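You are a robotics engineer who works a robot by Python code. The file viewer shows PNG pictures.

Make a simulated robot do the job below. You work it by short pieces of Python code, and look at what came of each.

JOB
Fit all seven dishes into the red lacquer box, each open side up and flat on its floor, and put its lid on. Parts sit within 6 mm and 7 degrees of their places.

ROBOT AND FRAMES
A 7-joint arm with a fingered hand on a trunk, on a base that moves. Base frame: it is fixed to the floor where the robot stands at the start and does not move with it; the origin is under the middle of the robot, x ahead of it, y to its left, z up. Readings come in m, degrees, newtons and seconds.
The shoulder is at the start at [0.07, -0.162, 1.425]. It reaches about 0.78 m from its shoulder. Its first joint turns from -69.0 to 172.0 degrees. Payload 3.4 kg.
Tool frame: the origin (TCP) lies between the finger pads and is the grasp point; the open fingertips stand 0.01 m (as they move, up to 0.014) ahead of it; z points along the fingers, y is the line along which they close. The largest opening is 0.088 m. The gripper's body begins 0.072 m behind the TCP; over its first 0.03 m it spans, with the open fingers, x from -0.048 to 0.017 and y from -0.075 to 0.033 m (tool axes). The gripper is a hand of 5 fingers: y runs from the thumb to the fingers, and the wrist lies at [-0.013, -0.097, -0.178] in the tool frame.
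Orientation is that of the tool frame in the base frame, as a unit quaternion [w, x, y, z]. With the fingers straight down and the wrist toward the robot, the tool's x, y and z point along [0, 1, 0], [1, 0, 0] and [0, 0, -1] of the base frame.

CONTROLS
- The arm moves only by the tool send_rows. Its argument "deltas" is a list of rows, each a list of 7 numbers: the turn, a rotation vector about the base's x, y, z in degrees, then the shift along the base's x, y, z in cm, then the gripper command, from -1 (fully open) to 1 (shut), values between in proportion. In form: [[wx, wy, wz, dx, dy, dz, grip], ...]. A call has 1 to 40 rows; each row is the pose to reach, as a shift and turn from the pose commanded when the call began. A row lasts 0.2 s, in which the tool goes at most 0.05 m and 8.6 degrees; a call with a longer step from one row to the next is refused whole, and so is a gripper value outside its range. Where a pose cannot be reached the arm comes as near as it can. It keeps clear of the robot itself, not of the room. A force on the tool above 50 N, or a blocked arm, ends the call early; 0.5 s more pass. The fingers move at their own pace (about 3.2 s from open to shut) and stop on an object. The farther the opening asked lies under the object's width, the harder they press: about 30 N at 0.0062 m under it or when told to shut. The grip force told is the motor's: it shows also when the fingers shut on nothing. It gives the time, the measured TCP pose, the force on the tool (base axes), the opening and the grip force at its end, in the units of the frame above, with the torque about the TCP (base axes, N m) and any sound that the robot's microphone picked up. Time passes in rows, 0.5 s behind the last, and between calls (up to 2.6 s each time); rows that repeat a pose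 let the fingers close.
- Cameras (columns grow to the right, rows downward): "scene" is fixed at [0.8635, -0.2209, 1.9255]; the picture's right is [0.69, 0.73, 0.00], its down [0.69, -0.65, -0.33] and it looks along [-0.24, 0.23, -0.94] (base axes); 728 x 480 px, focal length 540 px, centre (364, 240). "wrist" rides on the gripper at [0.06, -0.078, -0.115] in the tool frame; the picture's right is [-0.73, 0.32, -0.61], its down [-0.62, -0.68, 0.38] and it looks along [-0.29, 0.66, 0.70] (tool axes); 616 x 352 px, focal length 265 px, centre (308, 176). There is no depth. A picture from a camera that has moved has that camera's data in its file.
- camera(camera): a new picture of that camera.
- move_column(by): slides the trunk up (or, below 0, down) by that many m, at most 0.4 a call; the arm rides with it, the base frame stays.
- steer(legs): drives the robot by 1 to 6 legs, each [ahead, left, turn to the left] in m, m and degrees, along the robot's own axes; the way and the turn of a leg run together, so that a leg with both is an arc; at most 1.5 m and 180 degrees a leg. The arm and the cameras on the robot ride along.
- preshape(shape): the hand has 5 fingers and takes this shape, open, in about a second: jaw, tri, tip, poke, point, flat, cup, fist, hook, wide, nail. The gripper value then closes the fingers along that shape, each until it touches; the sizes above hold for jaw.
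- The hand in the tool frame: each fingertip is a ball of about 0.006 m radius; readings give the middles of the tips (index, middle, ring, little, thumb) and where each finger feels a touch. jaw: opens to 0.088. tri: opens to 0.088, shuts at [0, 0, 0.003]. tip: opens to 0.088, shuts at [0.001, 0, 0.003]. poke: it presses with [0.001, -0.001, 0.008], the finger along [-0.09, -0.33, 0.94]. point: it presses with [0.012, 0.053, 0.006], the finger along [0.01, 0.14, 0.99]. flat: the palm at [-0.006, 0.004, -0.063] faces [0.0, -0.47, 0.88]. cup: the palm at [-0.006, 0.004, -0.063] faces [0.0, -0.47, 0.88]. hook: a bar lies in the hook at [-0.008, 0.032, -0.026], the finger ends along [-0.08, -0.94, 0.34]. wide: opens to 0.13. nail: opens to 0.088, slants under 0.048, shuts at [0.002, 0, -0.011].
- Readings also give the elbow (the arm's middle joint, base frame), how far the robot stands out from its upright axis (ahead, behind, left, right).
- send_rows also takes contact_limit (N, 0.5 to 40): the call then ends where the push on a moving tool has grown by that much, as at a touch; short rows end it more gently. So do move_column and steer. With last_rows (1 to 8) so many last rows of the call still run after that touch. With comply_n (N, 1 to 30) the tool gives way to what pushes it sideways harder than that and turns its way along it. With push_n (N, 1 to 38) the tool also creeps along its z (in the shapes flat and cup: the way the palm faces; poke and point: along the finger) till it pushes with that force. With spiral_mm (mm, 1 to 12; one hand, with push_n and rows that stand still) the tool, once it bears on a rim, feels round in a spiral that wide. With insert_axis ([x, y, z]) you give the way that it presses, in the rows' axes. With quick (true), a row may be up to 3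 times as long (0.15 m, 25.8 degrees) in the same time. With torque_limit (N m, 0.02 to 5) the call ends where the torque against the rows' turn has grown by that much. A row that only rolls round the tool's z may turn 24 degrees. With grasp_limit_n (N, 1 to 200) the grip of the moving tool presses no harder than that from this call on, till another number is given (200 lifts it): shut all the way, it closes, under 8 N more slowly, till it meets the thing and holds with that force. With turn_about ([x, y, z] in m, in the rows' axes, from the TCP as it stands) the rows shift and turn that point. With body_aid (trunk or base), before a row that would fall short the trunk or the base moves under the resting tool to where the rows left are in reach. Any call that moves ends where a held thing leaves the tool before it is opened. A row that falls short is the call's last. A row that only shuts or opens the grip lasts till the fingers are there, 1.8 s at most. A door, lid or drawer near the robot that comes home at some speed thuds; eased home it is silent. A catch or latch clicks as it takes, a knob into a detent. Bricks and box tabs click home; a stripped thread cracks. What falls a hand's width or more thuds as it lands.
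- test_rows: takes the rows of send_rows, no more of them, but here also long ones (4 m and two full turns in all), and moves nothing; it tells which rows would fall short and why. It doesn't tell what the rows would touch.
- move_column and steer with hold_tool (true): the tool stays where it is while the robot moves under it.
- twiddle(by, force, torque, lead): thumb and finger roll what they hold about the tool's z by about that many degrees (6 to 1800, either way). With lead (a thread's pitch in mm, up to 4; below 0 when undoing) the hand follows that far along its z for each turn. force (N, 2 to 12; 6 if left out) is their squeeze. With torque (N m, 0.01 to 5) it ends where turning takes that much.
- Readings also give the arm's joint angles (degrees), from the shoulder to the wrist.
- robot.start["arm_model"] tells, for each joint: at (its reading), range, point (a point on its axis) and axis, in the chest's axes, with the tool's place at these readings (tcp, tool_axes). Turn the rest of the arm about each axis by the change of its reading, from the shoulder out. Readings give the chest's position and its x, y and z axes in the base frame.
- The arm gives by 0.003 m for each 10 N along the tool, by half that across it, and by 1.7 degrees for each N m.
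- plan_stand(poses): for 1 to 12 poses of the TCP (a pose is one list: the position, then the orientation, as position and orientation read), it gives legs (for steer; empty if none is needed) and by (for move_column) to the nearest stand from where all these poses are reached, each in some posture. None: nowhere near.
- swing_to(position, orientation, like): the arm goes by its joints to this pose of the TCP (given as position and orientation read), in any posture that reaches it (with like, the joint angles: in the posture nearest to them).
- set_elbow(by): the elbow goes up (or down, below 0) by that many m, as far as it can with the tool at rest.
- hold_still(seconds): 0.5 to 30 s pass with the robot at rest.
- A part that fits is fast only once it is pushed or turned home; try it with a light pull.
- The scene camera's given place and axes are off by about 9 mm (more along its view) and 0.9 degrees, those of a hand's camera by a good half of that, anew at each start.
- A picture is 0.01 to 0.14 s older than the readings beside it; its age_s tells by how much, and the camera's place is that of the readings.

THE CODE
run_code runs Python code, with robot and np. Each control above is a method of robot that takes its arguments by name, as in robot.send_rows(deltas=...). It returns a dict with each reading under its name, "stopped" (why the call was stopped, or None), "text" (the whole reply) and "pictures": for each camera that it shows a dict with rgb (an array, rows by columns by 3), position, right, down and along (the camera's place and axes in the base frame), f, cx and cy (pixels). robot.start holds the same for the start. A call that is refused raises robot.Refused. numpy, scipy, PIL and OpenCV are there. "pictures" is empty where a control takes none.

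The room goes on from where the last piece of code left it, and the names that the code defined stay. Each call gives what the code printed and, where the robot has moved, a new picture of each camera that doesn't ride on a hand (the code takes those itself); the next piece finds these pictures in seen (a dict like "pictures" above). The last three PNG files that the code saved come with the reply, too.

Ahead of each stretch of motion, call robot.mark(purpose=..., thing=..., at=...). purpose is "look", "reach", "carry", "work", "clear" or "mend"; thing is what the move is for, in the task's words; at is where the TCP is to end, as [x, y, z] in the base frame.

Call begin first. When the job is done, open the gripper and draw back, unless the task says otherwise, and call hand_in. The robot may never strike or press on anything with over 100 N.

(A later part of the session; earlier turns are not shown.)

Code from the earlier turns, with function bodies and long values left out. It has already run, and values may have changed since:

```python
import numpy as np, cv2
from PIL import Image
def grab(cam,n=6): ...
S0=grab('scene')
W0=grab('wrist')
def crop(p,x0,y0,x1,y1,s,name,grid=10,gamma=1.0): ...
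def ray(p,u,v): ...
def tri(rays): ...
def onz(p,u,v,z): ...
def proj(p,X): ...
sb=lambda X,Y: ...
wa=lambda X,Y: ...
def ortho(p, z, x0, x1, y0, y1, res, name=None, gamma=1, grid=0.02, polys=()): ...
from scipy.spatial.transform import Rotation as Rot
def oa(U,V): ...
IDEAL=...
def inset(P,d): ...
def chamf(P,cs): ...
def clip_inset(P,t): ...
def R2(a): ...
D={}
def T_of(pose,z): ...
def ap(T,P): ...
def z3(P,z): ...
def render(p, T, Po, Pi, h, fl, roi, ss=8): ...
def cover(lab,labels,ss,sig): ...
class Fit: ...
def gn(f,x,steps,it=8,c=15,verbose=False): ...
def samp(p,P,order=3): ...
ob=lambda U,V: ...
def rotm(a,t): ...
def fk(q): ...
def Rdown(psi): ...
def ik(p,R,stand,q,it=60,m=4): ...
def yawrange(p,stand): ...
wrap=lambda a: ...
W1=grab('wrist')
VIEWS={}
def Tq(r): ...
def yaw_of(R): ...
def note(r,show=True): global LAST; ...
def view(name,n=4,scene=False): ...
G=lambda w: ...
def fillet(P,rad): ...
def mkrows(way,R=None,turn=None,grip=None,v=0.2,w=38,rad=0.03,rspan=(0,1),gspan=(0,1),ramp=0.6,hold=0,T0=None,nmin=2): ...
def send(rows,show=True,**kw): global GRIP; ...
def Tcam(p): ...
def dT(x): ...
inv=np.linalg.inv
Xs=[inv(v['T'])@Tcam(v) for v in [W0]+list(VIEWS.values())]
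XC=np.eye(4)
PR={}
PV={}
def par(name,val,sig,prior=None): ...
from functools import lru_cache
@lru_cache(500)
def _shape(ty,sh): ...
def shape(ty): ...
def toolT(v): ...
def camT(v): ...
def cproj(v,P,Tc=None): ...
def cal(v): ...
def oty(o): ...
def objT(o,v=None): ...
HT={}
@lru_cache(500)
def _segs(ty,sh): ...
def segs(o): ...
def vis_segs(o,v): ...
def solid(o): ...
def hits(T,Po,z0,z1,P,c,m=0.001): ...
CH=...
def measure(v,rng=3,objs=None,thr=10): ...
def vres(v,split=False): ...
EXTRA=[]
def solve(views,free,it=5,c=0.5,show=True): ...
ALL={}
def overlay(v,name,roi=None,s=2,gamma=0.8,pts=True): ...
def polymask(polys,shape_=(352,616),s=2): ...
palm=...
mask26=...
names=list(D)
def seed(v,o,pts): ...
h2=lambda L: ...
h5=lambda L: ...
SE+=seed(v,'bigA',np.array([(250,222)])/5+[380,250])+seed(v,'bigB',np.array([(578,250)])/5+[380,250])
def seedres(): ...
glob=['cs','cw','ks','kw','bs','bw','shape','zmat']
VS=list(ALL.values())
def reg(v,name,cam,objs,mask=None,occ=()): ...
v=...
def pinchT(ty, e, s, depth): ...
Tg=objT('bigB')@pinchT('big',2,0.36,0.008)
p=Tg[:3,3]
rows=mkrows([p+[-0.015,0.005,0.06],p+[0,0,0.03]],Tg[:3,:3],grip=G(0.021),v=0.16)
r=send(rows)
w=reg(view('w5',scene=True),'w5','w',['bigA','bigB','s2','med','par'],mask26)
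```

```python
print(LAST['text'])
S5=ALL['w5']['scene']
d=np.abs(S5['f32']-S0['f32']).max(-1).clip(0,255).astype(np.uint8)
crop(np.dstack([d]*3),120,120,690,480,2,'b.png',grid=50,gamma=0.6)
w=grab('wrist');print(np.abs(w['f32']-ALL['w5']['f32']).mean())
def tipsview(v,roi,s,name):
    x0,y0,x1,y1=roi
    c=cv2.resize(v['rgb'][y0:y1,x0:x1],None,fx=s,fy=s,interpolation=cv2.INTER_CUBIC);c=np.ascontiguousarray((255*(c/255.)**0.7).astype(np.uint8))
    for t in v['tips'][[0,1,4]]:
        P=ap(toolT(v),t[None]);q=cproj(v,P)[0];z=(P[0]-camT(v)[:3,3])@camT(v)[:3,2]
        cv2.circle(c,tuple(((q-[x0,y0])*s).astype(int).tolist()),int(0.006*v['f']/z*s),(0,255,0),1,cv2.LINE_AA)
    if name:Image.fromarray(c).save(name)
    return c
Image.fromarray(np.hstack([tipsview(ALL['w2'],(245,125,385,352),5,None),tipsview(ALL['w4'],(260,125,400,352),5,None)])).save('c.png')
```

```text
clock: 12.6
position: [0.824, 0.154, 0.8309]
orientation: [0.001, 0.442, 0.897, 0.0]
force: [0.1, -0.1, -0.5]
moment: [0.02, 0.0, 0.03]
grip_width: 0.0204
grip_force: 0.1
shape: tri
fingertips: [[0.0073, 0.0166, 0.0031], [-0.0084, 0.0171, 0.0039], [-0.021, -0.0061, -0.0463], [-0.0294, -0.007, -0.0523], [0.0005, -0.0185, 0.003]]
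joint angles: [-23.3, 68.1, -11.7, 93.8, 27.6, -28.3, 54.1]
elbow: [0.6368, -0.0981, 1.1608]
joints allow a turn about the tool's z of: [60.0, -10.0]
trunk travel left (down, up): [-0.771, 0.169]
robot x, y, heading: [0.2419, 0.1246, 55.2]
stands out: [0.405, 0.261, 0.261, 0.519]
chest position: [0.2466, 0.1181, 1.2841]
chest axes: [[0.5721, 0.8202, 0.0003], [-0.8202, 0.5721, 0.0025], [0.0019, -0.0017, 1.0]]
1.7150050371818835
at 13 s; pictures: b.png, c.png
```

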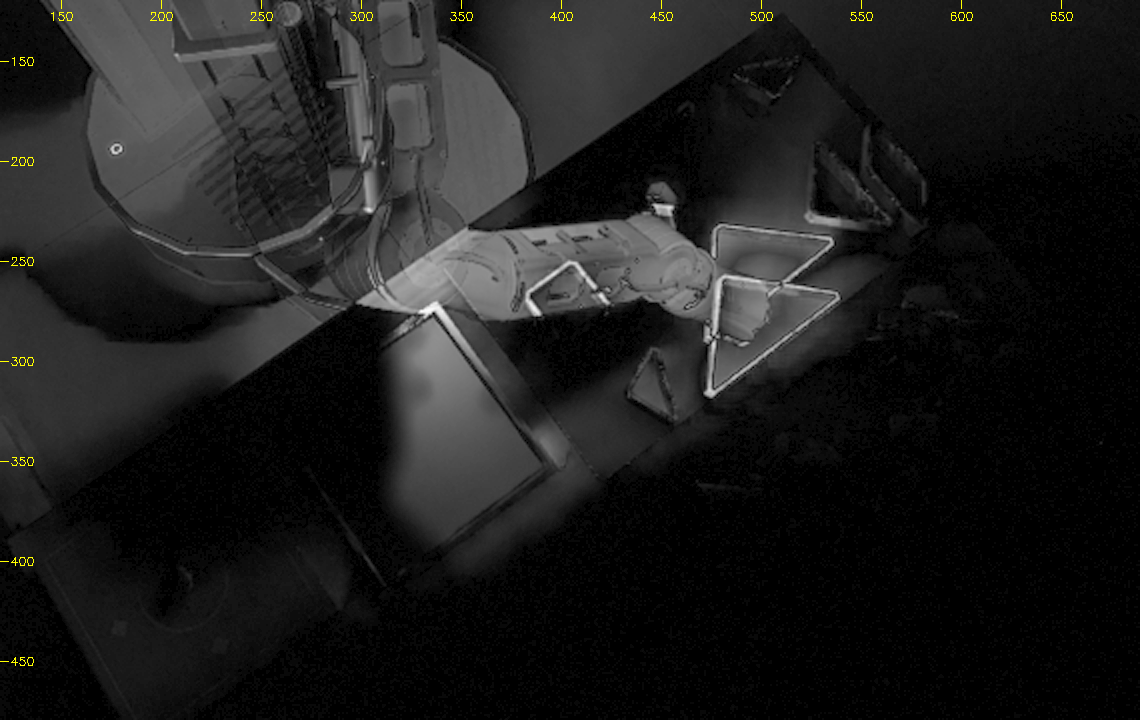

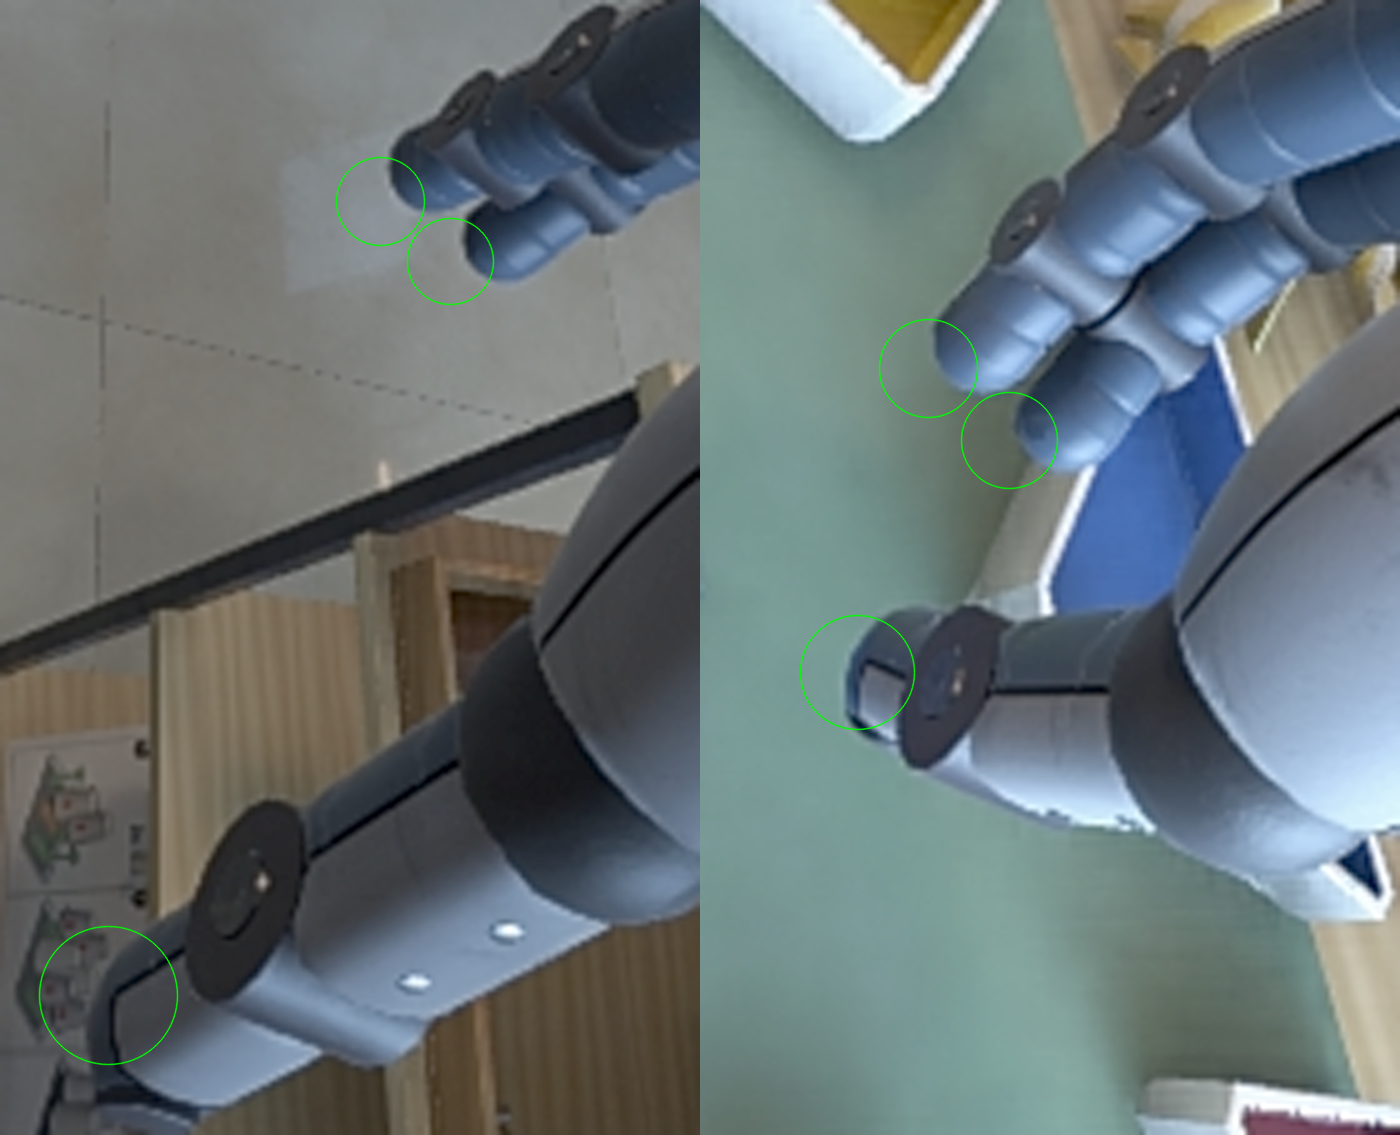

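```python
v=ALL['w5'];c=cal(v)
A=onz(c,238/2,262/2,0.811)[:2];B=onz(c,472/2,72/2,0.811)[:2]
Pi=shape('big')[2];e=Pi[1]-Pi[2];a=np.degrees(np.arctan2(*(B-A)[::-1])-np.arctan2(e[1],e[0]))
par('bigB@m2',[*(A-R2(a)@Pi[2]),a],[0.05,0.05,20]);print(PV['bigB@m2'])
v['objs']=['bigA','bigB@m2','med','par']
def armmask(v,r):
    q=np.array(r['joint angles']);p,R,pts,_=fk(q);Rc=np.array(r['chest axes']).T;pts=pts@Rc.T+r['chest position'];T=Tq(r)
    t=lambda *a:ap(T,np.array([a]))[0]
    caps=[(pts[1],pts[3],0.065),(pts[3],pts[4],0.062),(pts[4],pts[5],0.048),(pts[5],t(-0.012,-0.035,-0.1),0.042),(t(-0.012,-0.035,-0.1),t(-0.014,0.005,-0.07),0.037),
      (t(0,0.015,-0.06),t(0,0.024,-0.03),0.02),(t(0,0.024,-0.03),ap(T,np.array(r['fingertips'][:2]).mean(0)[None])[0],0.017),(t(0,-0.035,-0.04),ap(T,np.array(r['fingertips'][4:]))[0],0.012),
      (t(-0.03,0.02,-0.05),t(-0.03,0.01,-0.035),0.02),(t(0.065,-0.085,-0.125),t(0,-0.07,-0.14),0.022)]
    m=np.zeros(v['rgb'].shape[:2],np.uint8);Tc=camT(v)
    for a,b,rad in caps:
        for s in np.linspace(0,1,15):
            P=a+(b-a)*s;z=(P-Tc[:3,3])@Tc[:3,2];cv2.circle(m,tuple(cproj(v,P[None],Tc)[0].astype(int).tolist()),int(rad*v['f']/z)+1,1,-1)
    return m>0
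reg(S5,'S5','s',['bigB@m2']);S5['mask']=armmask(S5,LAST)
for rng in(5,2):
    measure(v,rng);solve([v],['bigB@m2','n_w5'],show=False)
VS=list(ALL.values())
for _ in range(2):
    for u in VS:measure(u,1.5 if u['cam']=='w' else 1.2)
    solve(VS,glob+names+['bigB@m2']+['n_'+u['name'] for u in VS],show=bool(_))
overlay(v,'a.png',(90,0,400,300),4)
im=S5['rgb'].copy();im[S5['mask'],0]=150;Image.fromarray(im).save('b.png')
```

```text
[ 0.8159  0.2257 85.5474]
cs [ 0.0095 -0.0047 -0.0063 -0.9362 -0.4187 -0.1338] +- [0.0037 0.0036 0.005  0.157  0.1633 0.1158]
cw [-0.0004 -0.0016  0.0014 -0.049   0.0018 -0.0013] +- [0.0022 0.0018 0.0028 0.0798 0.0761 0.0926]
ks [0.0009 0.0004] +- [0.0029 0.0029]
kw [0.0026 0.0014] +- [0.002  0.0018]
bs [0.1221 0.4194] +- [0.0408 0.0413]
bw [0.3713 0.477 ] +- [0.049  0.0361]
shape [0.199  0.0014 0.0096 0.005  0.002  0.0022 0.0274] +- [0.0006 0.0001 0.0002 0.0002 0.001  0.0001 0.0002]
zmat [0.7834] +- [0.0034]
bigA [  0.6529   0.2255 -93.9586] +- [0.0015 0.0014 0.1211]
bigB [ 0.8569  0.1837 82.8412] +- [0.0017 0.0016 0.2165]
sq [  0.7015   0.0511 -96.6167] +- [0.0017 0.0016 0.455 ]
s1 [  0.8285   0.0517 149.634 ] +- [0.0018 0.0017 0.4821]
s2 [   0.6677    0.408  -121.3114] +- [0.0014 0.0014 0.1864]
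med [  0.8188   0.3602 173.2117] +- [0.0016 0.0015 0.1692]
par [ 0.8493  0.4208 -8.3021] +- [0.0016 0.0016 0.1843]
bigB@m2 [ 0.8149  0.2241 85.5869] +- [0.0016 0.0015 0.1571]
n_w1 [-0.      0.0001  0.      0.0306 -0.0361 -0.0231] +- [0.0006 0.0006 0.0005 0.0672 0.078  0.0772]
n_w4 [-0.0005  0.      0.0001  0.0555 -0.0529 -0.014 ] +- [0.0004 0.0003 0.0004 0.0645 0.0757 0.058 ]
n_w3 [ 0.0007  0.0002  0.0003 -0.0296  0.0427 -0.0522] +- [0.0004 0.0003 0.0004 0.0644 0.0754 0.058 ]
n_w2 [ 0.0003 -0.0001  0.0004  0.0214  0.0401  0.0295] +- [0.0006 0.0006 0.0006 0.0915 0.0797 0.0831]
n_w5 [-0.0003 -0.0003 -0.0008 -0.0722  0.0022  0.0654] +- [0.0005 0.0005 0.0004 0.0823 0.0904 0.0671]
{'S0': (639, 0.12), 'w1': (312, 0.09), 'w4': (593, 0.11), 'w3': (593, 0.11), 'w2': (142, 0.09), 'w5': (217, 0.42), 'S5': (80, 0.24)}
at 13 s; pictures: a.png, b.png
```

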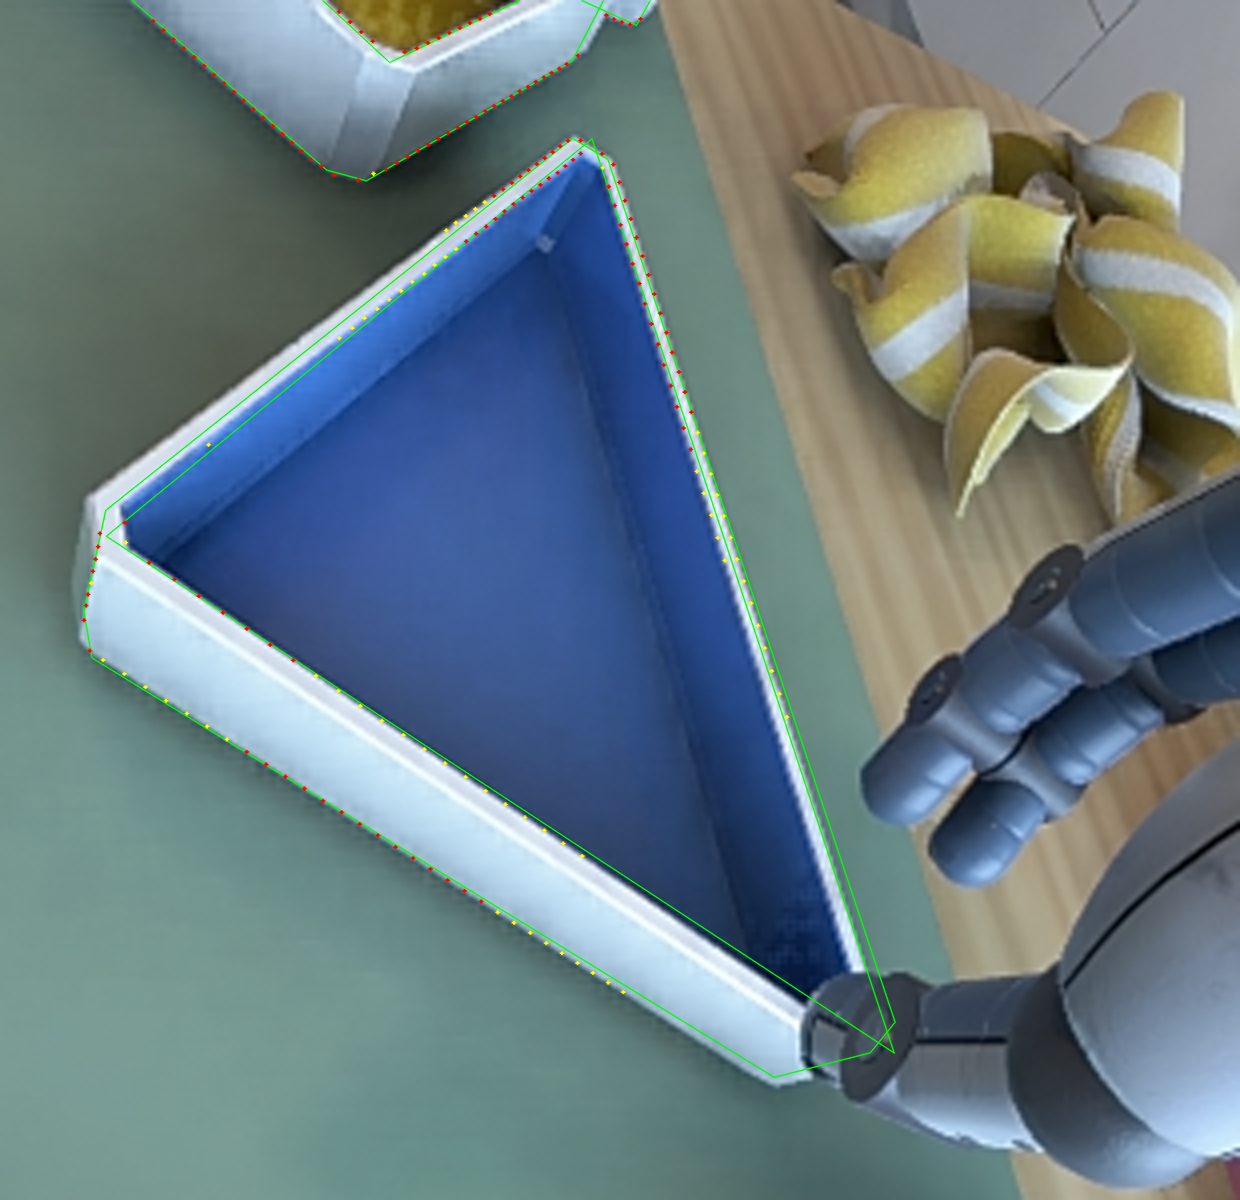

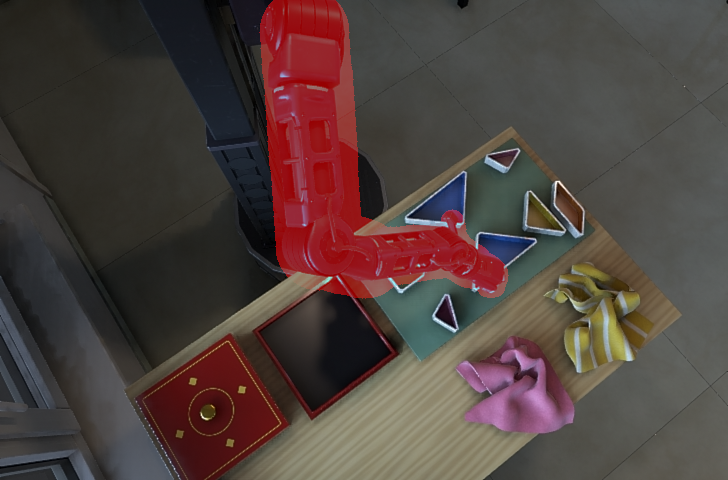

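```python
def track(views,objs,rngs=(6,4,2.5,1.5),show=True,extra=()):
    for i,rng in enumerate(rngs):
        for u in views:measure(u,rng if u['cam']=='w' else max(1.2,rng/2.5))
        solve(views,list(objs)+list(extra)+['n_'+u['name'] for u in views],c=max(0.5,(rng-1.3)*0.7),it=4,show=show and i==len(rngs)-1)
def full(show=None,remeasure=True):
    VS=list(ALL.values())
    if remeasure:
        for u in VS:measure(u,1.5 if u['cam']=='w' else 1.2)
    solve(VS,list(PV),it=3,show=show or [k for k in PV if not k.startswith('n_')])
track([v,S5],['bigB@m2'],(8,6,4,2.5,1.5));full()
overlay(v,'a.png',(90,0,400,300),3)
```

```text
bigB@m2 [ 0.8138  0.2246 84.4654] +- [0.0001 0.0001 0.087 ]
n_w5 [-0.0005 -0.0003 -0.0008 -0.0779  0.0473  0.0552] +- [0.0001 0.0002 0.0002 0.068  0.0792 0.0427]
{'w5': (303, 0.28), 'S5': (77, 0.12)}
cs [ 0.0087 -0.0059 -0.0056 -0.9836 -0.3689 -0.1119] +- [0.0037 0.0036 0.005  0.1561 0.1625 0.1149]
cw [-0.0003 -0.0017  0.002  -0.0428 -0.0359  0.012 ] +- [0.0022 0.0018 0.0028 0.0779 0.0756 0.0904]
ks [0.0009 0.0003] +- [0.0029 0.0029]
kw [0.0018 0.0008] +- [0.002  0.0017]
bs [0.1043 0.4033] +- [0.0401 0.0402]
bw [0.3504 0.4547] +- [0.048  0.0353]
shape [0.1994 0.0014 0.0097 0.0048 0.002  0.0023 0.0273] +- [0.0006 0.0001 0.0002 0.0001 0.001  0.0001 0.0002]
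zmat [0.7832] +- [0.0033]
bigA [  0.653    0.2256 -93.9807] +- [0.0015 0.0014 0.1206]
bigB [ 0.857   0.1839 82.8083] +- [0.0017 0.0016 0.2168]
sq [  0.7014   0.0514 -96.6411] +- [0.0017 0.0016 0.4542]
s1 [  0.8284   0.0519 149.6021] +- [0.0018 0.0017 0.48  ]
s2 [   0.6679    0.4083 -121.2966] +- [0.0014 0.0014 0.1853]
med [  0.819    0.3604 173.2255] +- [0.0016 0.0015 0.1686]
par [ 0.8496  0.421  -8.3436] +- [0.0016 0.0016 0.1844]
bigB@m2 [ 0.814   0.2247 84.5104] +- [0.0016 0.0015 0.1402]
{'S0': (640, 0.11), 'w1': (313, 0.09), 'w4': (592, 0.11), 'w3': (593, 0.11), 'w2': (142, 0.08), 'w5': (304, 0.21), 'S5': (77, 0.11)}
at 13 s; pictures: a.png
```

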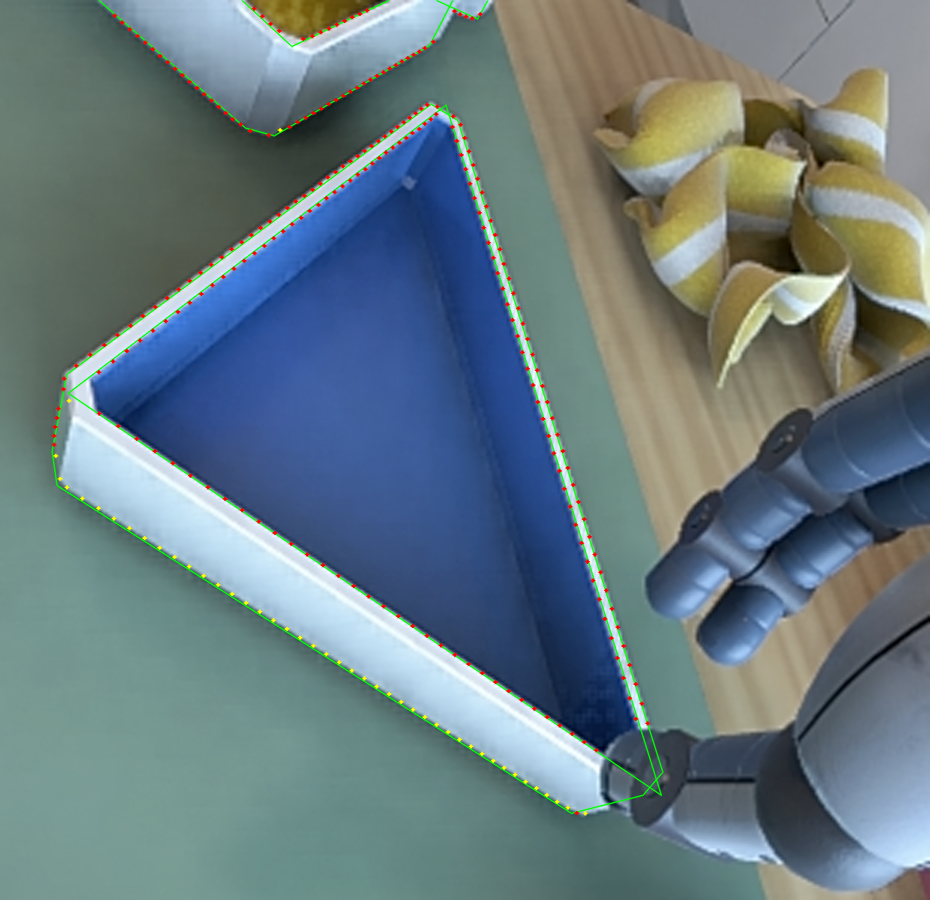

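```python
par('shape',np.r_[PV['shape'],0.0],[0.005,0.002,0.003,0.003,0.001,0.001,0.005,0.002],prior=[0.2,0.001,0.01,0.005,0.002,0.003,0.027,0])
@lru_cache(500)
def _shape(ty,sh):
    L,d,c0,c1,c2,t,h,tp=sh
    P=inset(IDEAL[ty]*L/4,d);return P,chamf(P,[c0,c1,c2]),inset(P,t),h
@lru_cache(500)
def _segs(ty,sh):
    P,Po,Pi,h=_shape(ty,sh);n=len(Po);S={};Pb=inset(Po,sh[7]);Pc=inset(Po,sh[5])
    for i in range(len(Pi)): S['i',i]=np.array([[*Pc[(2*i+2)%n],0],[*Pc[2*i+1],0]])
    for i in range(n):
        j=(i+1)%n
        S['o',i]=z3(Po[[i,j]],0);S['b',i]=z3(Pb[[i,j]],-h)
        S['vd',i]=np.array([[*Po[i],0],[*Pb[i],-h]]);S['vu',i]=S['vd',i][::-1]
    return S
_measure0=measure
def measure(v,rng=3,objs=None,thr=10):
    _measure0(v,rng,None,thr);M=[];Tc=camT(v)
    for o,key,thin,pts in v['M']:
        f=np.zeros((len(pts),2))
        if thin<2:
            f[:,0]=1;S=segs(o);k2=None
            if key[0]=='i':k2=('o' if thin else 'b',2*key[1]+1)
            elif key[0] in('o','b'):
                if key[1]%2: k2=('i',key[1]//2)
            if k2:
                a,b=cproj(v,ap(objT(o,v),S[k2]),Tc);a0,b0=cproj(v,ap(objT(o,v),S[key]),Tc)
                e0=(b0-a0)/np.linalg.norm(b0-a0);q=a0+np.outer((pts-a0)@e0,e0)
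                e=(b-a)/np.linalg.norm(b-a);wd=np.abs((q-a)@[e[1],-e[0]]);f[:,1]=np.exp(-wd/0.9)
        M.append((o,key,f,pts))
    v['M']=M
def vres(v,split=False):
    Tc=camT(v);out=[];Ts={};b=PV['b'+v['cam']];k=PV['k'+v['cam']];Tci=inv(Tc)
    for o,key,f,pts in v['M']:
        if o not in Ts:Ts[o]=(Tci@objT(o,v),segs(o))
        A,B=ap(Ts[o][0],Ts[o][1][key])
        l=np.array([A[1]*B[2]-A[2]*B[1],A[2]*B[0]-A[0]*B[2],A[0]*B[1]-A[1]*B[0]]);l/=-np.hypot(l[0],l[1])
        xy=(pts-[v['cx'],v['cy']])/v['f'];xy=xy/(1+k[0]+k[1]*(xy**2).sum(1,keepdims=True))
        out.append((xy@l[:2]+l[2])*v['f']+f@b)
    return out if split else (np.concatenate(out) if out else np.zeros(0))
par('bs',[0.1,0.8],0.3);par('bw',[0.2,0.8],0.3)
full(show=['x']);full()
for m,r in zip(v['M'],vres(v,True)):print(m[0],m[1],len(r),r.mean().round(2),r.std().round(2))
```

```text
{'S0': (602, 0.09), 'w1': (300, 0.09), 'w4': (575, 0.11), 'w3': (572, 0.1), 'w2': (138, 0.09), 'w5': (310, 0.18), 'S5': (74, 0.09)}
cs [ 0.0066 -0.0066 -0.0038 -1.011  -0.2426 -0.1358] +- [0.0037 0.0036 0.005  0.1554 0.163  0.1157]
cw [-0.0003 -0.002   0.0021 -0.0392 -0.0409 -0.0048] +- [0.0022 0.0018 0.0028 0.078  0.0753 0.0906]
ks [0.0008 0.0001] +- [0.0029 0.0029]
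kw [0.0022 0.0013] +- [0.002  0.0017]
bs [0.0566 0.9837] +- [0.0442 0.1609]
bw [0.3125 0.2649] +- [0.0507 0.1136]
shape [0.1997 0.0013 0.0101 0.0048 0.002  0.0026 0.0278 0.0005] +- [0.0006 0.0001 0.0002 0.0001 0.001  0.0001 0.0002 0.0001]
zmat [0.7828] +- [0.0034]
bigA [  0.6532   0.2259 -93.9897] +- [0.0015 0.0014 0.1208]
bigB [ 0.857   0.1843 82.8445] +- [0.0017 0.0016 0.218 ]
sq [  0.7015   0.0518 -96.7076] +- [0.0017 0.0016 0.4811]
s1 [  0.8283   0.0524 149.5118] +- [0.0018 0.0017 0.5091]
s2 [   0.6681    0.4085 -121.2137] +- [0.0014 0.0014 0.1916]
med [  0.8192   0.3608 173.2922] +- [0.0016 0.0015 0.173 ]
par [ 0.8496  0.4214 -8.3465] +- [0.0016 0.0016 0.1881]
bigB@m2 [ 0.814   0.225  84.5172] +- [0.0016 0.0015 0.1396]
{'S0': (604, 0.09), 'w1': (301, 0.09), 'w4': (576, 0.11), 'w3': (575, 0.1), 'w2': (138, 0.1), 'w5': (310, 0.17), 'S5': (73, 0.08)}
bigA ('b', 3) 1 -0.0 0.0
bigA ('b', 4) 1 -0.04 0.0
bigB@m2 ('i', 0) 38 0.19 0.13
bigB@m2 ('i', 1) 40 -0.01 0.11
bigB@m2 ('i', 2) 36 0.03 0.04
bigB@m2 ('vu', 0) 3 -0.78 0.5
bigB@m2 ('o', 1) 38 0.21 0.13
bigB@m2 ('o', 2) 2 0.06 0.0
bigB@m2 ('o', 3) 40 -0.09 0.16
bigB@m2 ('b', 4) 2 1.29 0.16
bigB@m2 ('vd', 4) 9 0.1 0.33
bigB@m2 ('b', 5) 40 1.11 0.1
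med ('i', 1) 3 -0.2 0.01
med ('i', 2) 8 0.14 0.05
med ('vu', 0) 1 -0.45 0.0
med ('b', 3) 19 -0.2 0.12
med ('b', 4) 2 0.13 0.09
med ('b', 5) 22 0.31 0.14
par ('b', 1) 4 -0.3 0.14
par ('vu', 2) 1 0.11 0.0
at 13 s; pictures: none, as the robot has not moved
```

```python
Tg=objT('bigB@m2')@pinchT('big',2,0.36,0.008);print(Tg[:3,3],yaw_of(Tg))
robot.mark(purpose='reach',thing='large blue triangular dish',at=Tg[:3,3].tolist())
p=Tg[:3,3]
rows=mkrows([p+[0,0,0.034],p+[0,0,0.002]],Tg[:3,:3],v=0.07,rad=0.015,rspan=(0,0.6))
r=send(rows);print(r['fingertips'])
mask21=mask26|polymask([[(700,480),(595,485),(580,520),(640,560),(740,595)],[(608,395),(660,447),(720,400),(650,340)]])
v=reg(view('w6',scene=True),'w6','w',['bigA','bigB@m2','med','par'],mask21)
track([v],[],(3,1.5));overlay(v,'a.png');tipsview(v,(230,130,400,320),6,'b.png');
```

```text
[0.7819 0.194  0.8026] 39.51722806233079
t 15.1 pos [0.7814 0.1945 0.8067] yaw 39.43 z [ 0.002 -0.001 -1.   ] F [0.3, -0.2, -0.4] M [0.0, 0.0, 0.02] w 0.0204 gf 0.0 stop None
   q [-17.3, 58.3, -15.1, 96.7, 19.5, -35.5, 52.5] chest z 1.284 {"joints allow a turn about the tool's z of": [190.0, -20.0]}
[[0.0073, 0.0166, 0.0031], [-0.0084, 0.0171, 0.0039], [-0.021, -0.0061, -0.0463], [-0.0294, -0.007, -0.0523], [0.0005, -0.0185, 0.003]]
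n_w6 [ 0.0004 -0.0002  0.0001 -0.0093 -0.0356  0.0319] +- [0.0001 0.0001 0.0003 0.0655 0.0868 0.0265]
{'w6': (229, 0.36)}
at 15 s; pictures: scene, a.png, b.png
```

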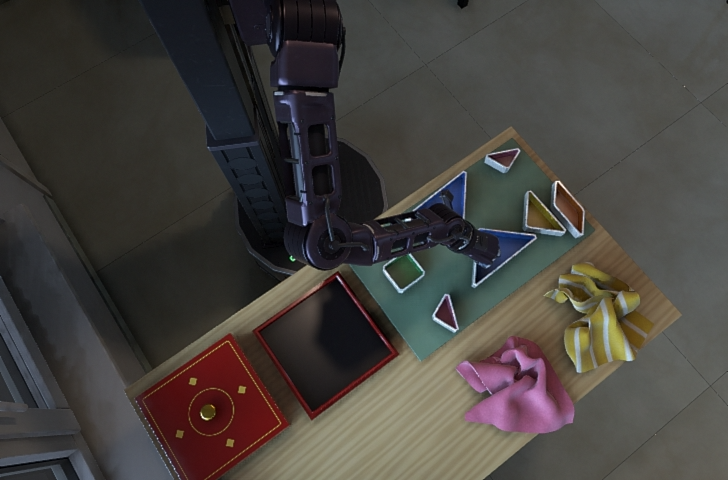

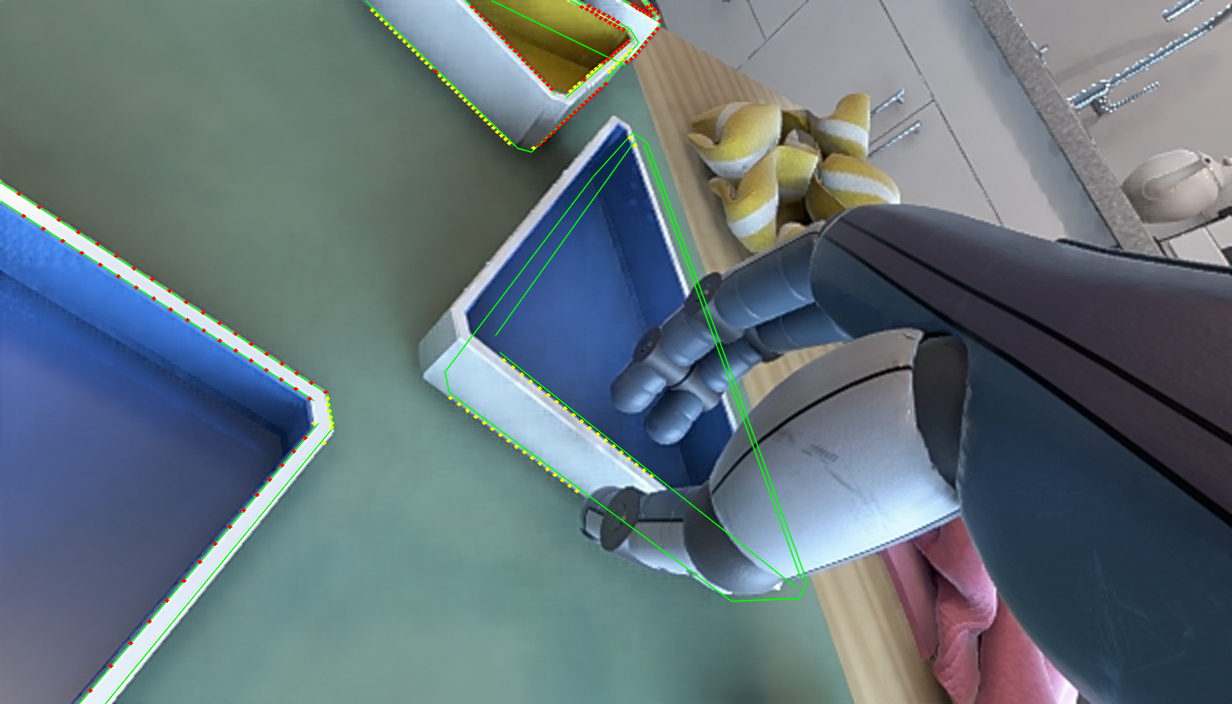

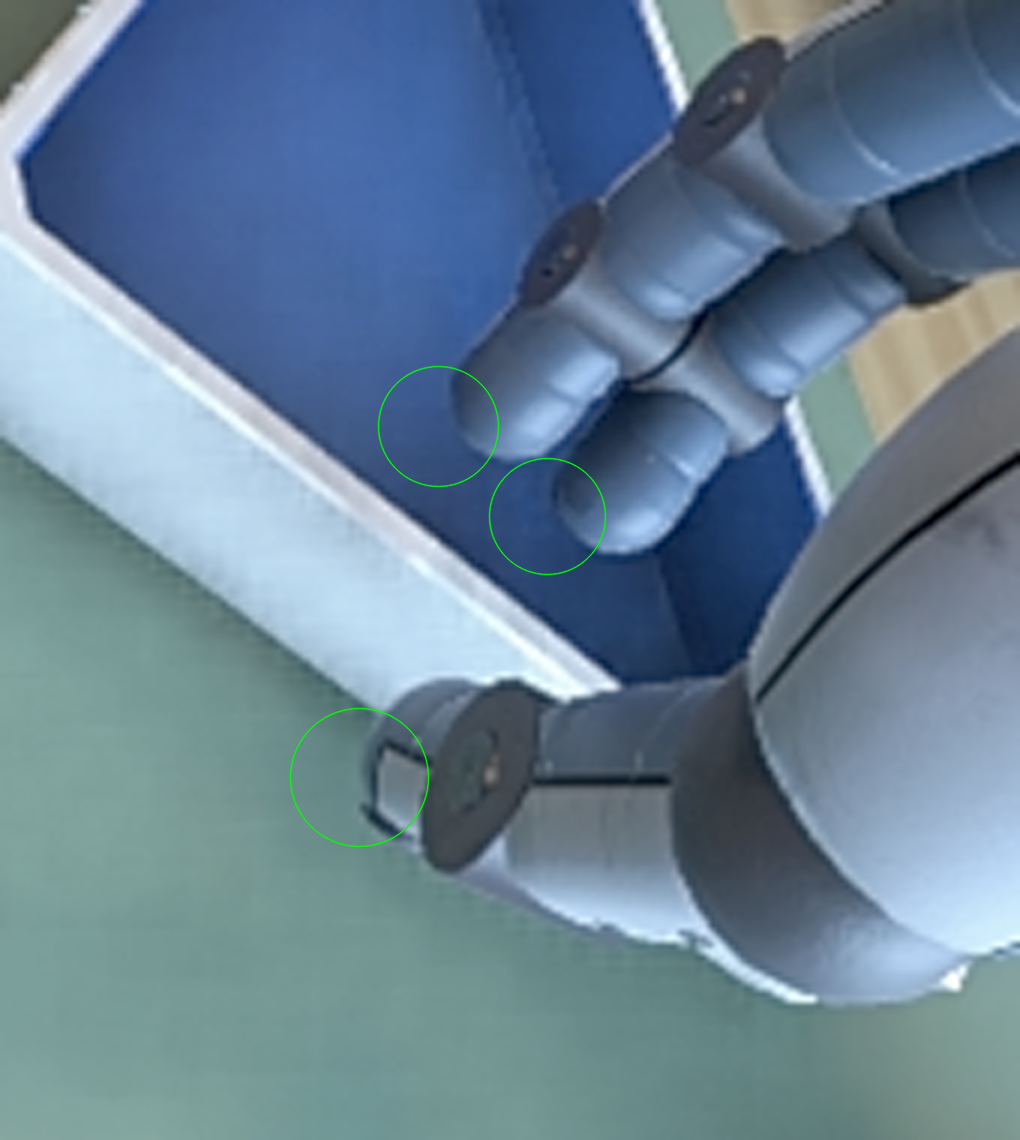

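```python
w5b=w;w5b.update(name='w5',cam='w',objs=ALL['w5']['objs'],M=[],mask=mask21,occ=[],T=ALL['w5']['T'],tips=ALL['w5']['tips'])
overlay(w5b,'a.png',pts=False)
```

```text
at 15 s; pictures: a.png
```

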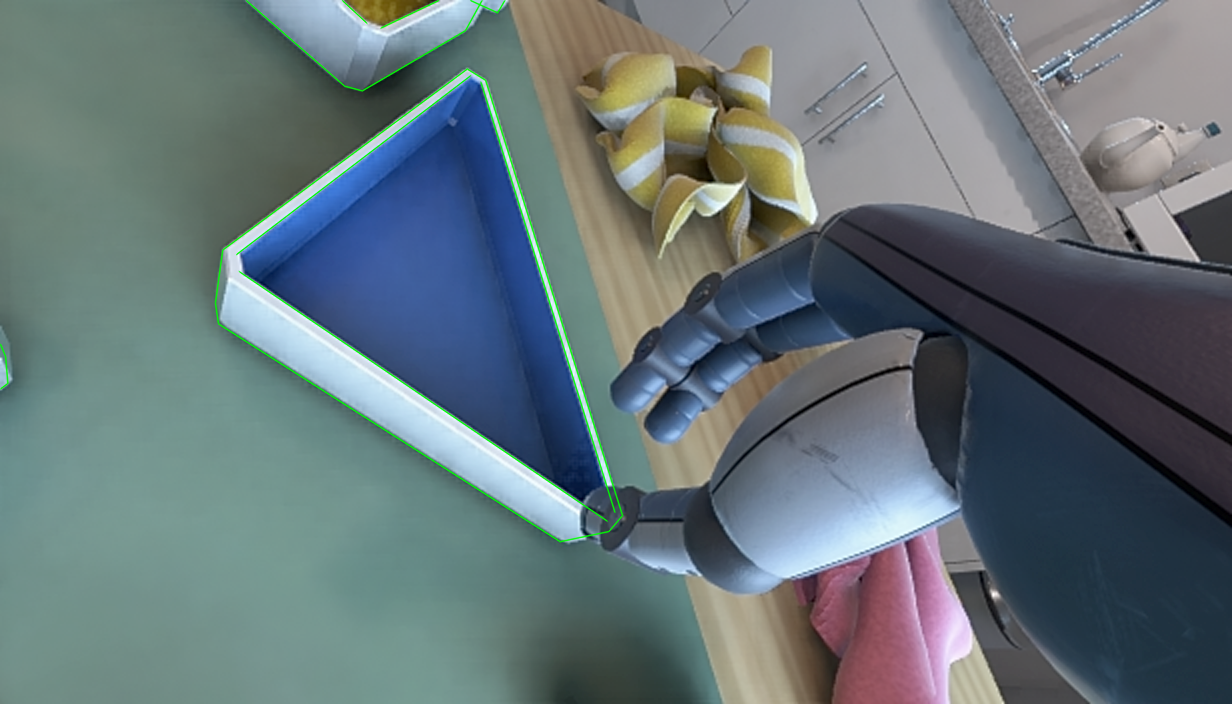

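```python
ALL['w5']['objs']=['bigA','med','par'];ALL['w5']['occ']=['bigB@m2'];del ALL['S5']
par('bigB@m3',PV['bigB@m2']+[-0.0072,0.0068,0.3],[0.05,0.05,20])
v=ALL['w6'];v['objs']=['bigA','bigB@m3','med','par']
def sview(v,objs,occ=()):
    s=reg(v['scene'],'S'+v['name'],'s',objs,occ=occ);s['mask']=armmask(s,LAST);return s
s=sview(v,['bigB@m3'])
track([v,s],['bigB@m3']);full(show=['x']);full(show=['cs','cw','shape','zmat','bw','bs','kw','bigB@m3'])
for m,r in zip(v['M'],vres(v,True)):
    if len(r)>5:print(m[0],m[1],len(r),r.mean().round(2),r.std().round(2))
overlay(v,'a.png')
Tg=objT('bigB@m3')@pinchT('big',2,0.37,0.008);print(Tg[:3,3],yaw_of(Tg),toolT(v)[:3,3])
```

```text
bigB@m3 [ 0.8071  0.2316 84.6099] +- [0.0001 0.0001 0.0886]
n_w6 [ 0.0004 -0.0004 -0.0001  0.0159 -0.033   0.0874] +- [0.     0.0001 0.0002 0.0573 0.0763 0.0256]
{'w6': (363, 0.28), 'Sw6': (100, 0.14)}
{'S0': (604, 0.09), 'w1': (301, 0.08), 'w4': (577, 0.11), 'w3': (574, 0.11), 'w2': (138, 0.08), 'w5': (62, 0.23), 'w6': (362, 0.24), 'Sw6': (100, 0.17)}
cs [ 0.0064 -0.0066 -0.004  -1.0287 -0.2316 -0.1635] +- [0.0036 0.0036 0.005  0.1557 0.1573 0.1126]
cw [-0.0002 -0.002   0.0021 -0.0475 -0.0316 -0.0245] +- [0.0022 0.0018 0.0028 0.0736 0.0727 0.0892]
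kw [0.0024 0.0007] +- [0.0019 0.0016]
bs [0.0743 0.9853] +- [0.0431 0.158 ]
bw [0.3939 0.1527] +- [0.0439 0.107 ]
shape [0.1998 0.0013 0.01   0.005  0.002  0.0024 0.0276 0.0003] +- [0.0006 0.0001 0.0001 0.0001 0.001  0.0001 0.0002 0.0001]
zmat [0.7828] +- [0.0034]
bigB@m3 [ 0.8075  0.2316 84.6252] +- [0.0016 0.0015 0.1362]
{'S0': (602, 0.08), 'w1': (303, 0.08), 'w4': (575, 0.11), 'w3': (571, 0.1), 'w2': (138, 0.09), 'w5': (63, 0.22), 'w6': (357, 0.23), 'Sw6': (100, 0.17)}
bigA ('i', 1) 15 0.12 0.07
bigA ('i', 2) 18 0.04 0.07
bigA ('o', 5) 19 -0.05 0.13
bigB@m3 ('i', 0) 17 0.37 0.07
bigB@m3 ('i', 1) 40 -0.22 0.2
bigB@m3 ('i', 2) 21 0.21 0.04
bigB@m3 ('o', 1) 17 0.09 0.06
bigB@m3 ('b', 3) 39 -0.58 0.3
bigB@m3 ('vd', 3) 10 -0.18 0.14
bigB@m3 ('b', 5) 20 0.2 0.06
med ('i', 0) 10 0.03 0.27
med ('i', 1) 20 -0.19 0.08
med ('i', 2) 16 -0.37 0.14
med ('vu', 0) 7 0.99 0.81
med ('o', 1) 7 0.13 0.1
med ('b', 3) 33 -0.84 0.06
med ('b', 5) 17 -0.11 0.23
par ('i', 0) 6 -0.08 0.06
par ('vu', 2) 9 -0.27 0.32
[0.7763 0.1995 0.8024] 39.62519693754097 [0.781  0.1939 0.8069]
at 15 s; pictures: a.png
```

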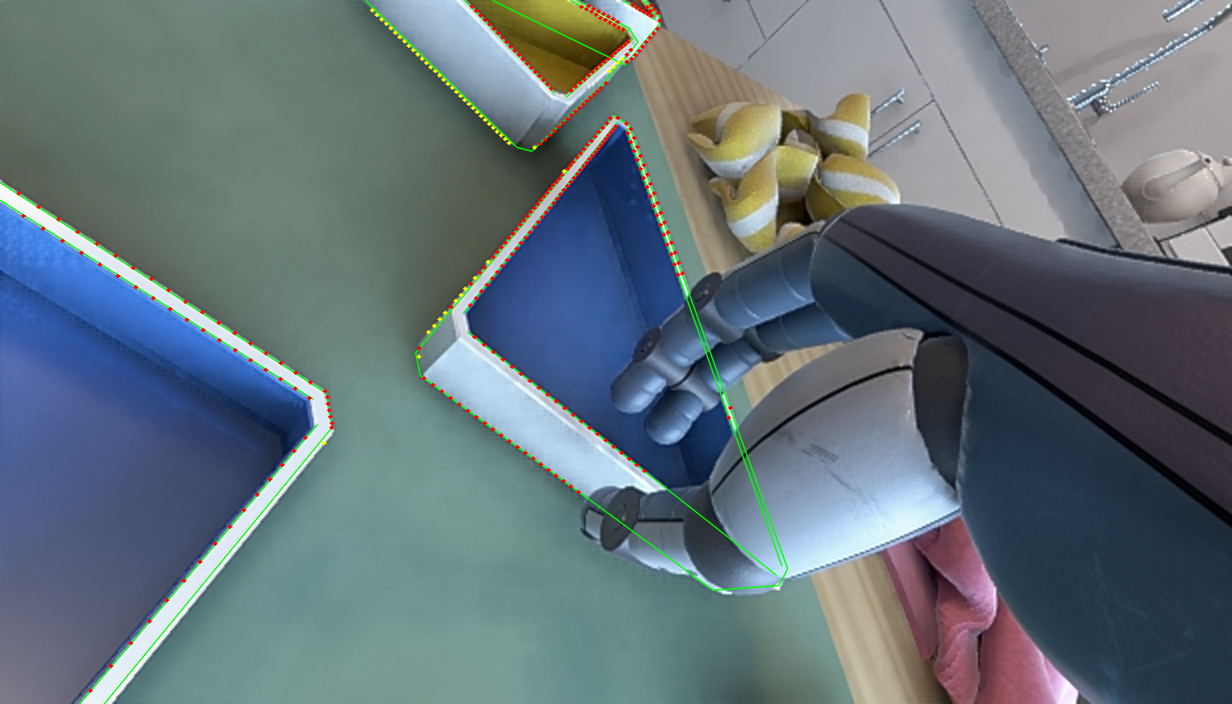

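```python
p=Tg[:3,3]
robot.mark(purpose='reach',thing='large blue triangular dish',at=[p[0],p[1],0.797])
rows=mkrows([p,[p[0],p[1],0.784]],Tg[:3,:3],v=0.012,rad=0.004,rspan=(0,0.3),ramp=0.2)
r=send(rows,contact_limit=2.5);print(r['text'])
v=reg(view('w7'),'w7','w',['bigA','bigB@m3','med','par'],mask21)
track([v],[],(3,1.5));overlay(v,'a.png');print(toolT(v)[:3,3])
```

```text
t 17.7 pos [0.7769 0.1977 0.7831] yaw 39.95 z [ 0.  0. -1.] F [0.3, -1.1, 1.4] M [0.01, -0.03, 0.01] w 0.0204 gf 0.0 stop None
   q [-14.7, 54.4, -17.3, 92.3, 17.7, -33.5, 50.6] chest z 1.2841 {'touch': [None, [-0.0113, 0.0149, 0.0099], None, None, None], "joints allow a turn about the tool's z of": [180.0, -20.0]}
clock: 17.7
position: [0.7769, 0.1977, 0.7831]
orientation: [0.0, 0.423, 0.906, 0.0]
force: [0.3, -1.1, 1.4]
moment: [0.01, -0.03, 0.01]
grip_width: 0.0204
grip_force: 0.0
shape: tri
fingertips: [[0.0073, 0.0166, 0.0031], [-0.0084, 0.0171, 0.0039], [-0.021, -0.0061, -0.0463], [-0.0294, -0.007, -0.0523], [0.0005, -0.0185, 0.003]]
touch: [-, [-0.0113, 0.0149, 0.0099], -, -, -]
joint angles: [-14.7, 54.4, -17.3, 92.3, 17.7, -33.5, 50.6]
elbow: [0.6059, -0.0739, 1.0943]
joints allow a turn about the tool's z of: [180.0, -20.0]
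trunk travel left (down, up): [-0.771, 0.169]
robot x, y, heading: [0.2419, 0.1246, 55.2]
stands out: [0.415, 0.261, 0.261, 0.481]
chest position: [0.2464, 0.1183, 1.2841]
chest axes: [[0.5721, 0.8201, 0.0002], [-0.8201, 0.5721, 0.0023], [0.0017, -0.0015, 1.0]]
n_w7 [ 0.      0.0005  0.0012  0.0635 -0.0572 -0.0702] +- [0.0001 0.0001 0.0001 0.0539 0.0609 0.0277]
{'w7': (272, 0.19)}
[0.7766 0.1983 0.7836]
at 18 s; pictures: scene, a.png
```

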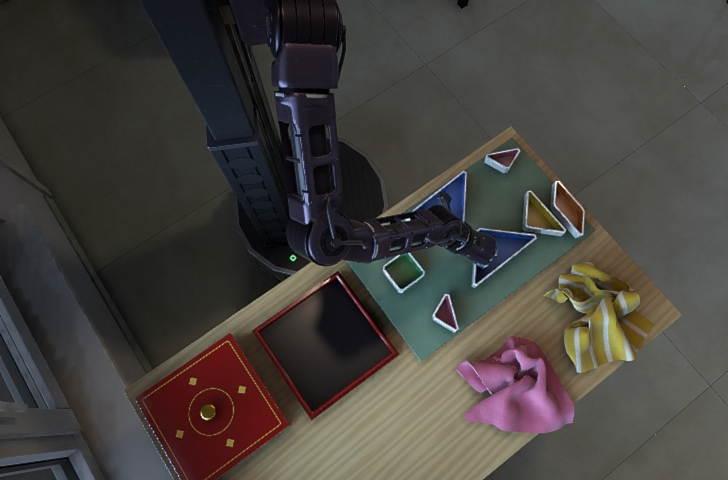

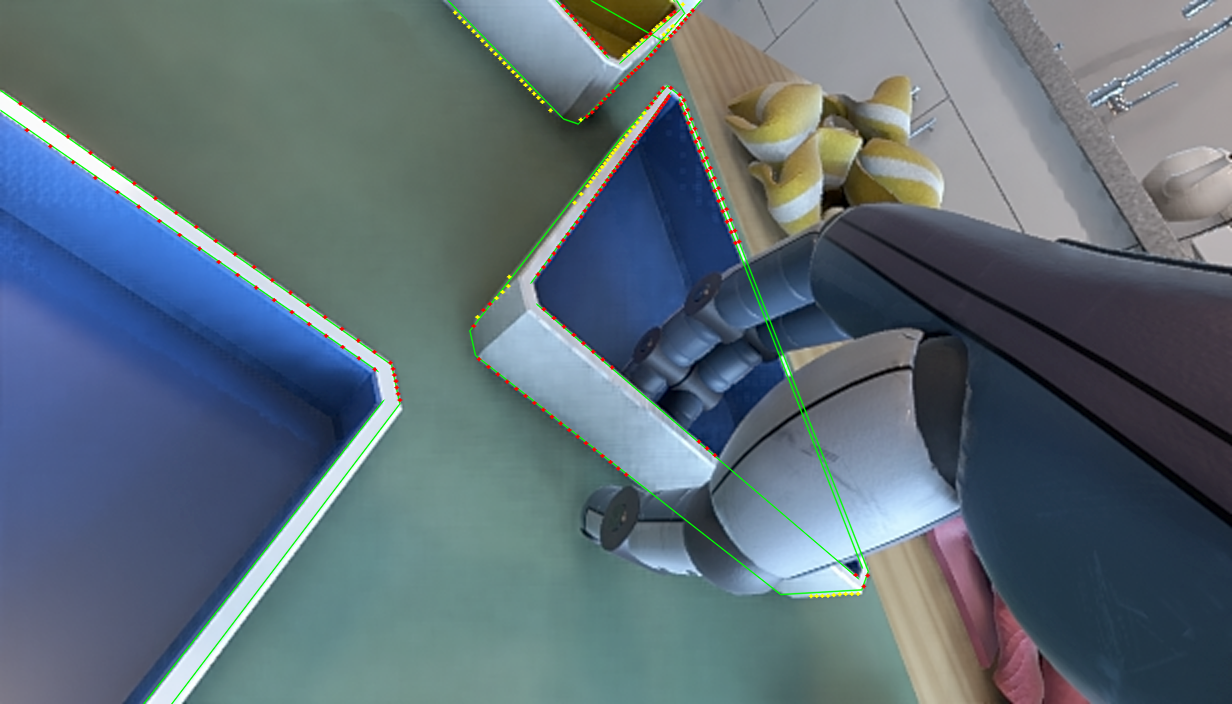

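```python
TIPOBS=[('w2',0,(332,158.2)),('w2',1,(346.4,172.6)),('w6',0,(315.2,196.3)),('w6',1,(332.3,212.5))]
def tipres():
    out=[]
    for n,i,q in TIPOBS:
        u=ALL[n];out+=list((cproj(u,ap(toolT(u),u['tips'][[i]]))[0]-q)/1.5)
    out.append((toolT(ALL['w7'])[2,3]-0.0099-PV['zmat'][0]-0.003)/0.0015)
    return np.array(out)
EXTRA[:]=[tipres];PR['cw'][1][:3]=0.008;PR['cs'][1][:3]=[0.008,0.008,0.016];PR['zmat'][1][:]=0.05
full(show=['x']);full();print(tipres(),(XC@dT(PV['cw']))[:3,3])
tipsview(ALL['w6'],(230,130,400,320),5,'b.png');tipsview(ALL['w7'],(230,100,400,320),5,'a.png');
```

```text
{'S0': (602, 0.08), 'w1': (302, 0.08), 'w4': (575, 0.11), 'w3': (571, 0.1), 'w2': (138, 0.08), 'w5': (62, 0.26), 'w6': (356, 0.24), 'Sw6': (100, 0.14), 'w7': (269, 0.16)}
cs [ 0.0081 -0.0043  0.0057 -1.0987 -0.2742 -0.1864] +- [0.0035 0.0037 0.0041 0.1641 0.1643 0.0991]
cw [-0.0069  0.0016  0.0109 -0.0585 -0.0619 -0.0561] +- [0.0005 0.0005 0.0015 0.0667 0.0646 0.077 ]
ks [0.0012 0.0003] +- [0.0029 0.0029]
kw [0.0015 0.0006] +- [0.0018 0.0015]
bs [0.068  0.9796] +- [0.0423 0.155 ]
bw [0.3831 0.1647] +- [0.0408 0.1034]
shape [0.1998 0.0013 0.0099 0.005  0.002  0.0024 0.0276 0.0003] +- [0.0005 0.0001 0.0001 0.0001 0.001  0.0001 0.0001 0.0001]
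zmat [0.7716] +- [0.0011]
bigA [  0.6541   0.2264 -93.8954] +- [0.0011 0.0005 0.0994]
bigB [ 0.8579  0.1851 82.8926] +- [0.0013 0.0007 0.2106]
sq [  0.7025   0.0524 -96.6658] +- [0.0013 0.0006 0.4901]
s1 [  0.8294   0.0531 149.5938] +- [0.0014 0.0007 0.5089]
s2 [   0.6686    0.4091 -121.1847] +- [0.0011 0.0007 0.1809]
med [  0.8199   0.3615 173.3294] +- [0.0012 0.0007 0.1391]
par [ 0.8504  0.4221 -8.2684] +- [0.0012 0.0008 0.1727]
bigB@m2 [ 0.8159  0.2257 85.5474] +- [ 0.05  0.05 20.  ]
bigB@m3 [ 0.8081  0.2322 84.5997] +- [0.0012 0.0006 0.1112]
{'S0': (603, 0.09), 'w1': (302, 0.08), 'w4': (575, 0.11), 'w3': (571, 0.1), 'w2': (136, 0.08), 'w5': (60, 0.26), 'w6': (357, 0.25), 'Sw6': (99, 0.14), 'w7': (268, 0.16)}
[-0.1073  0.819  -0.0389 -0.2913 -0.3975 -0.1533  0.6988 -0.2691 -0.3775] [ 0.0604 -0.0747 -0.1029]
at 18 s; pictures: b.png, a.png
```

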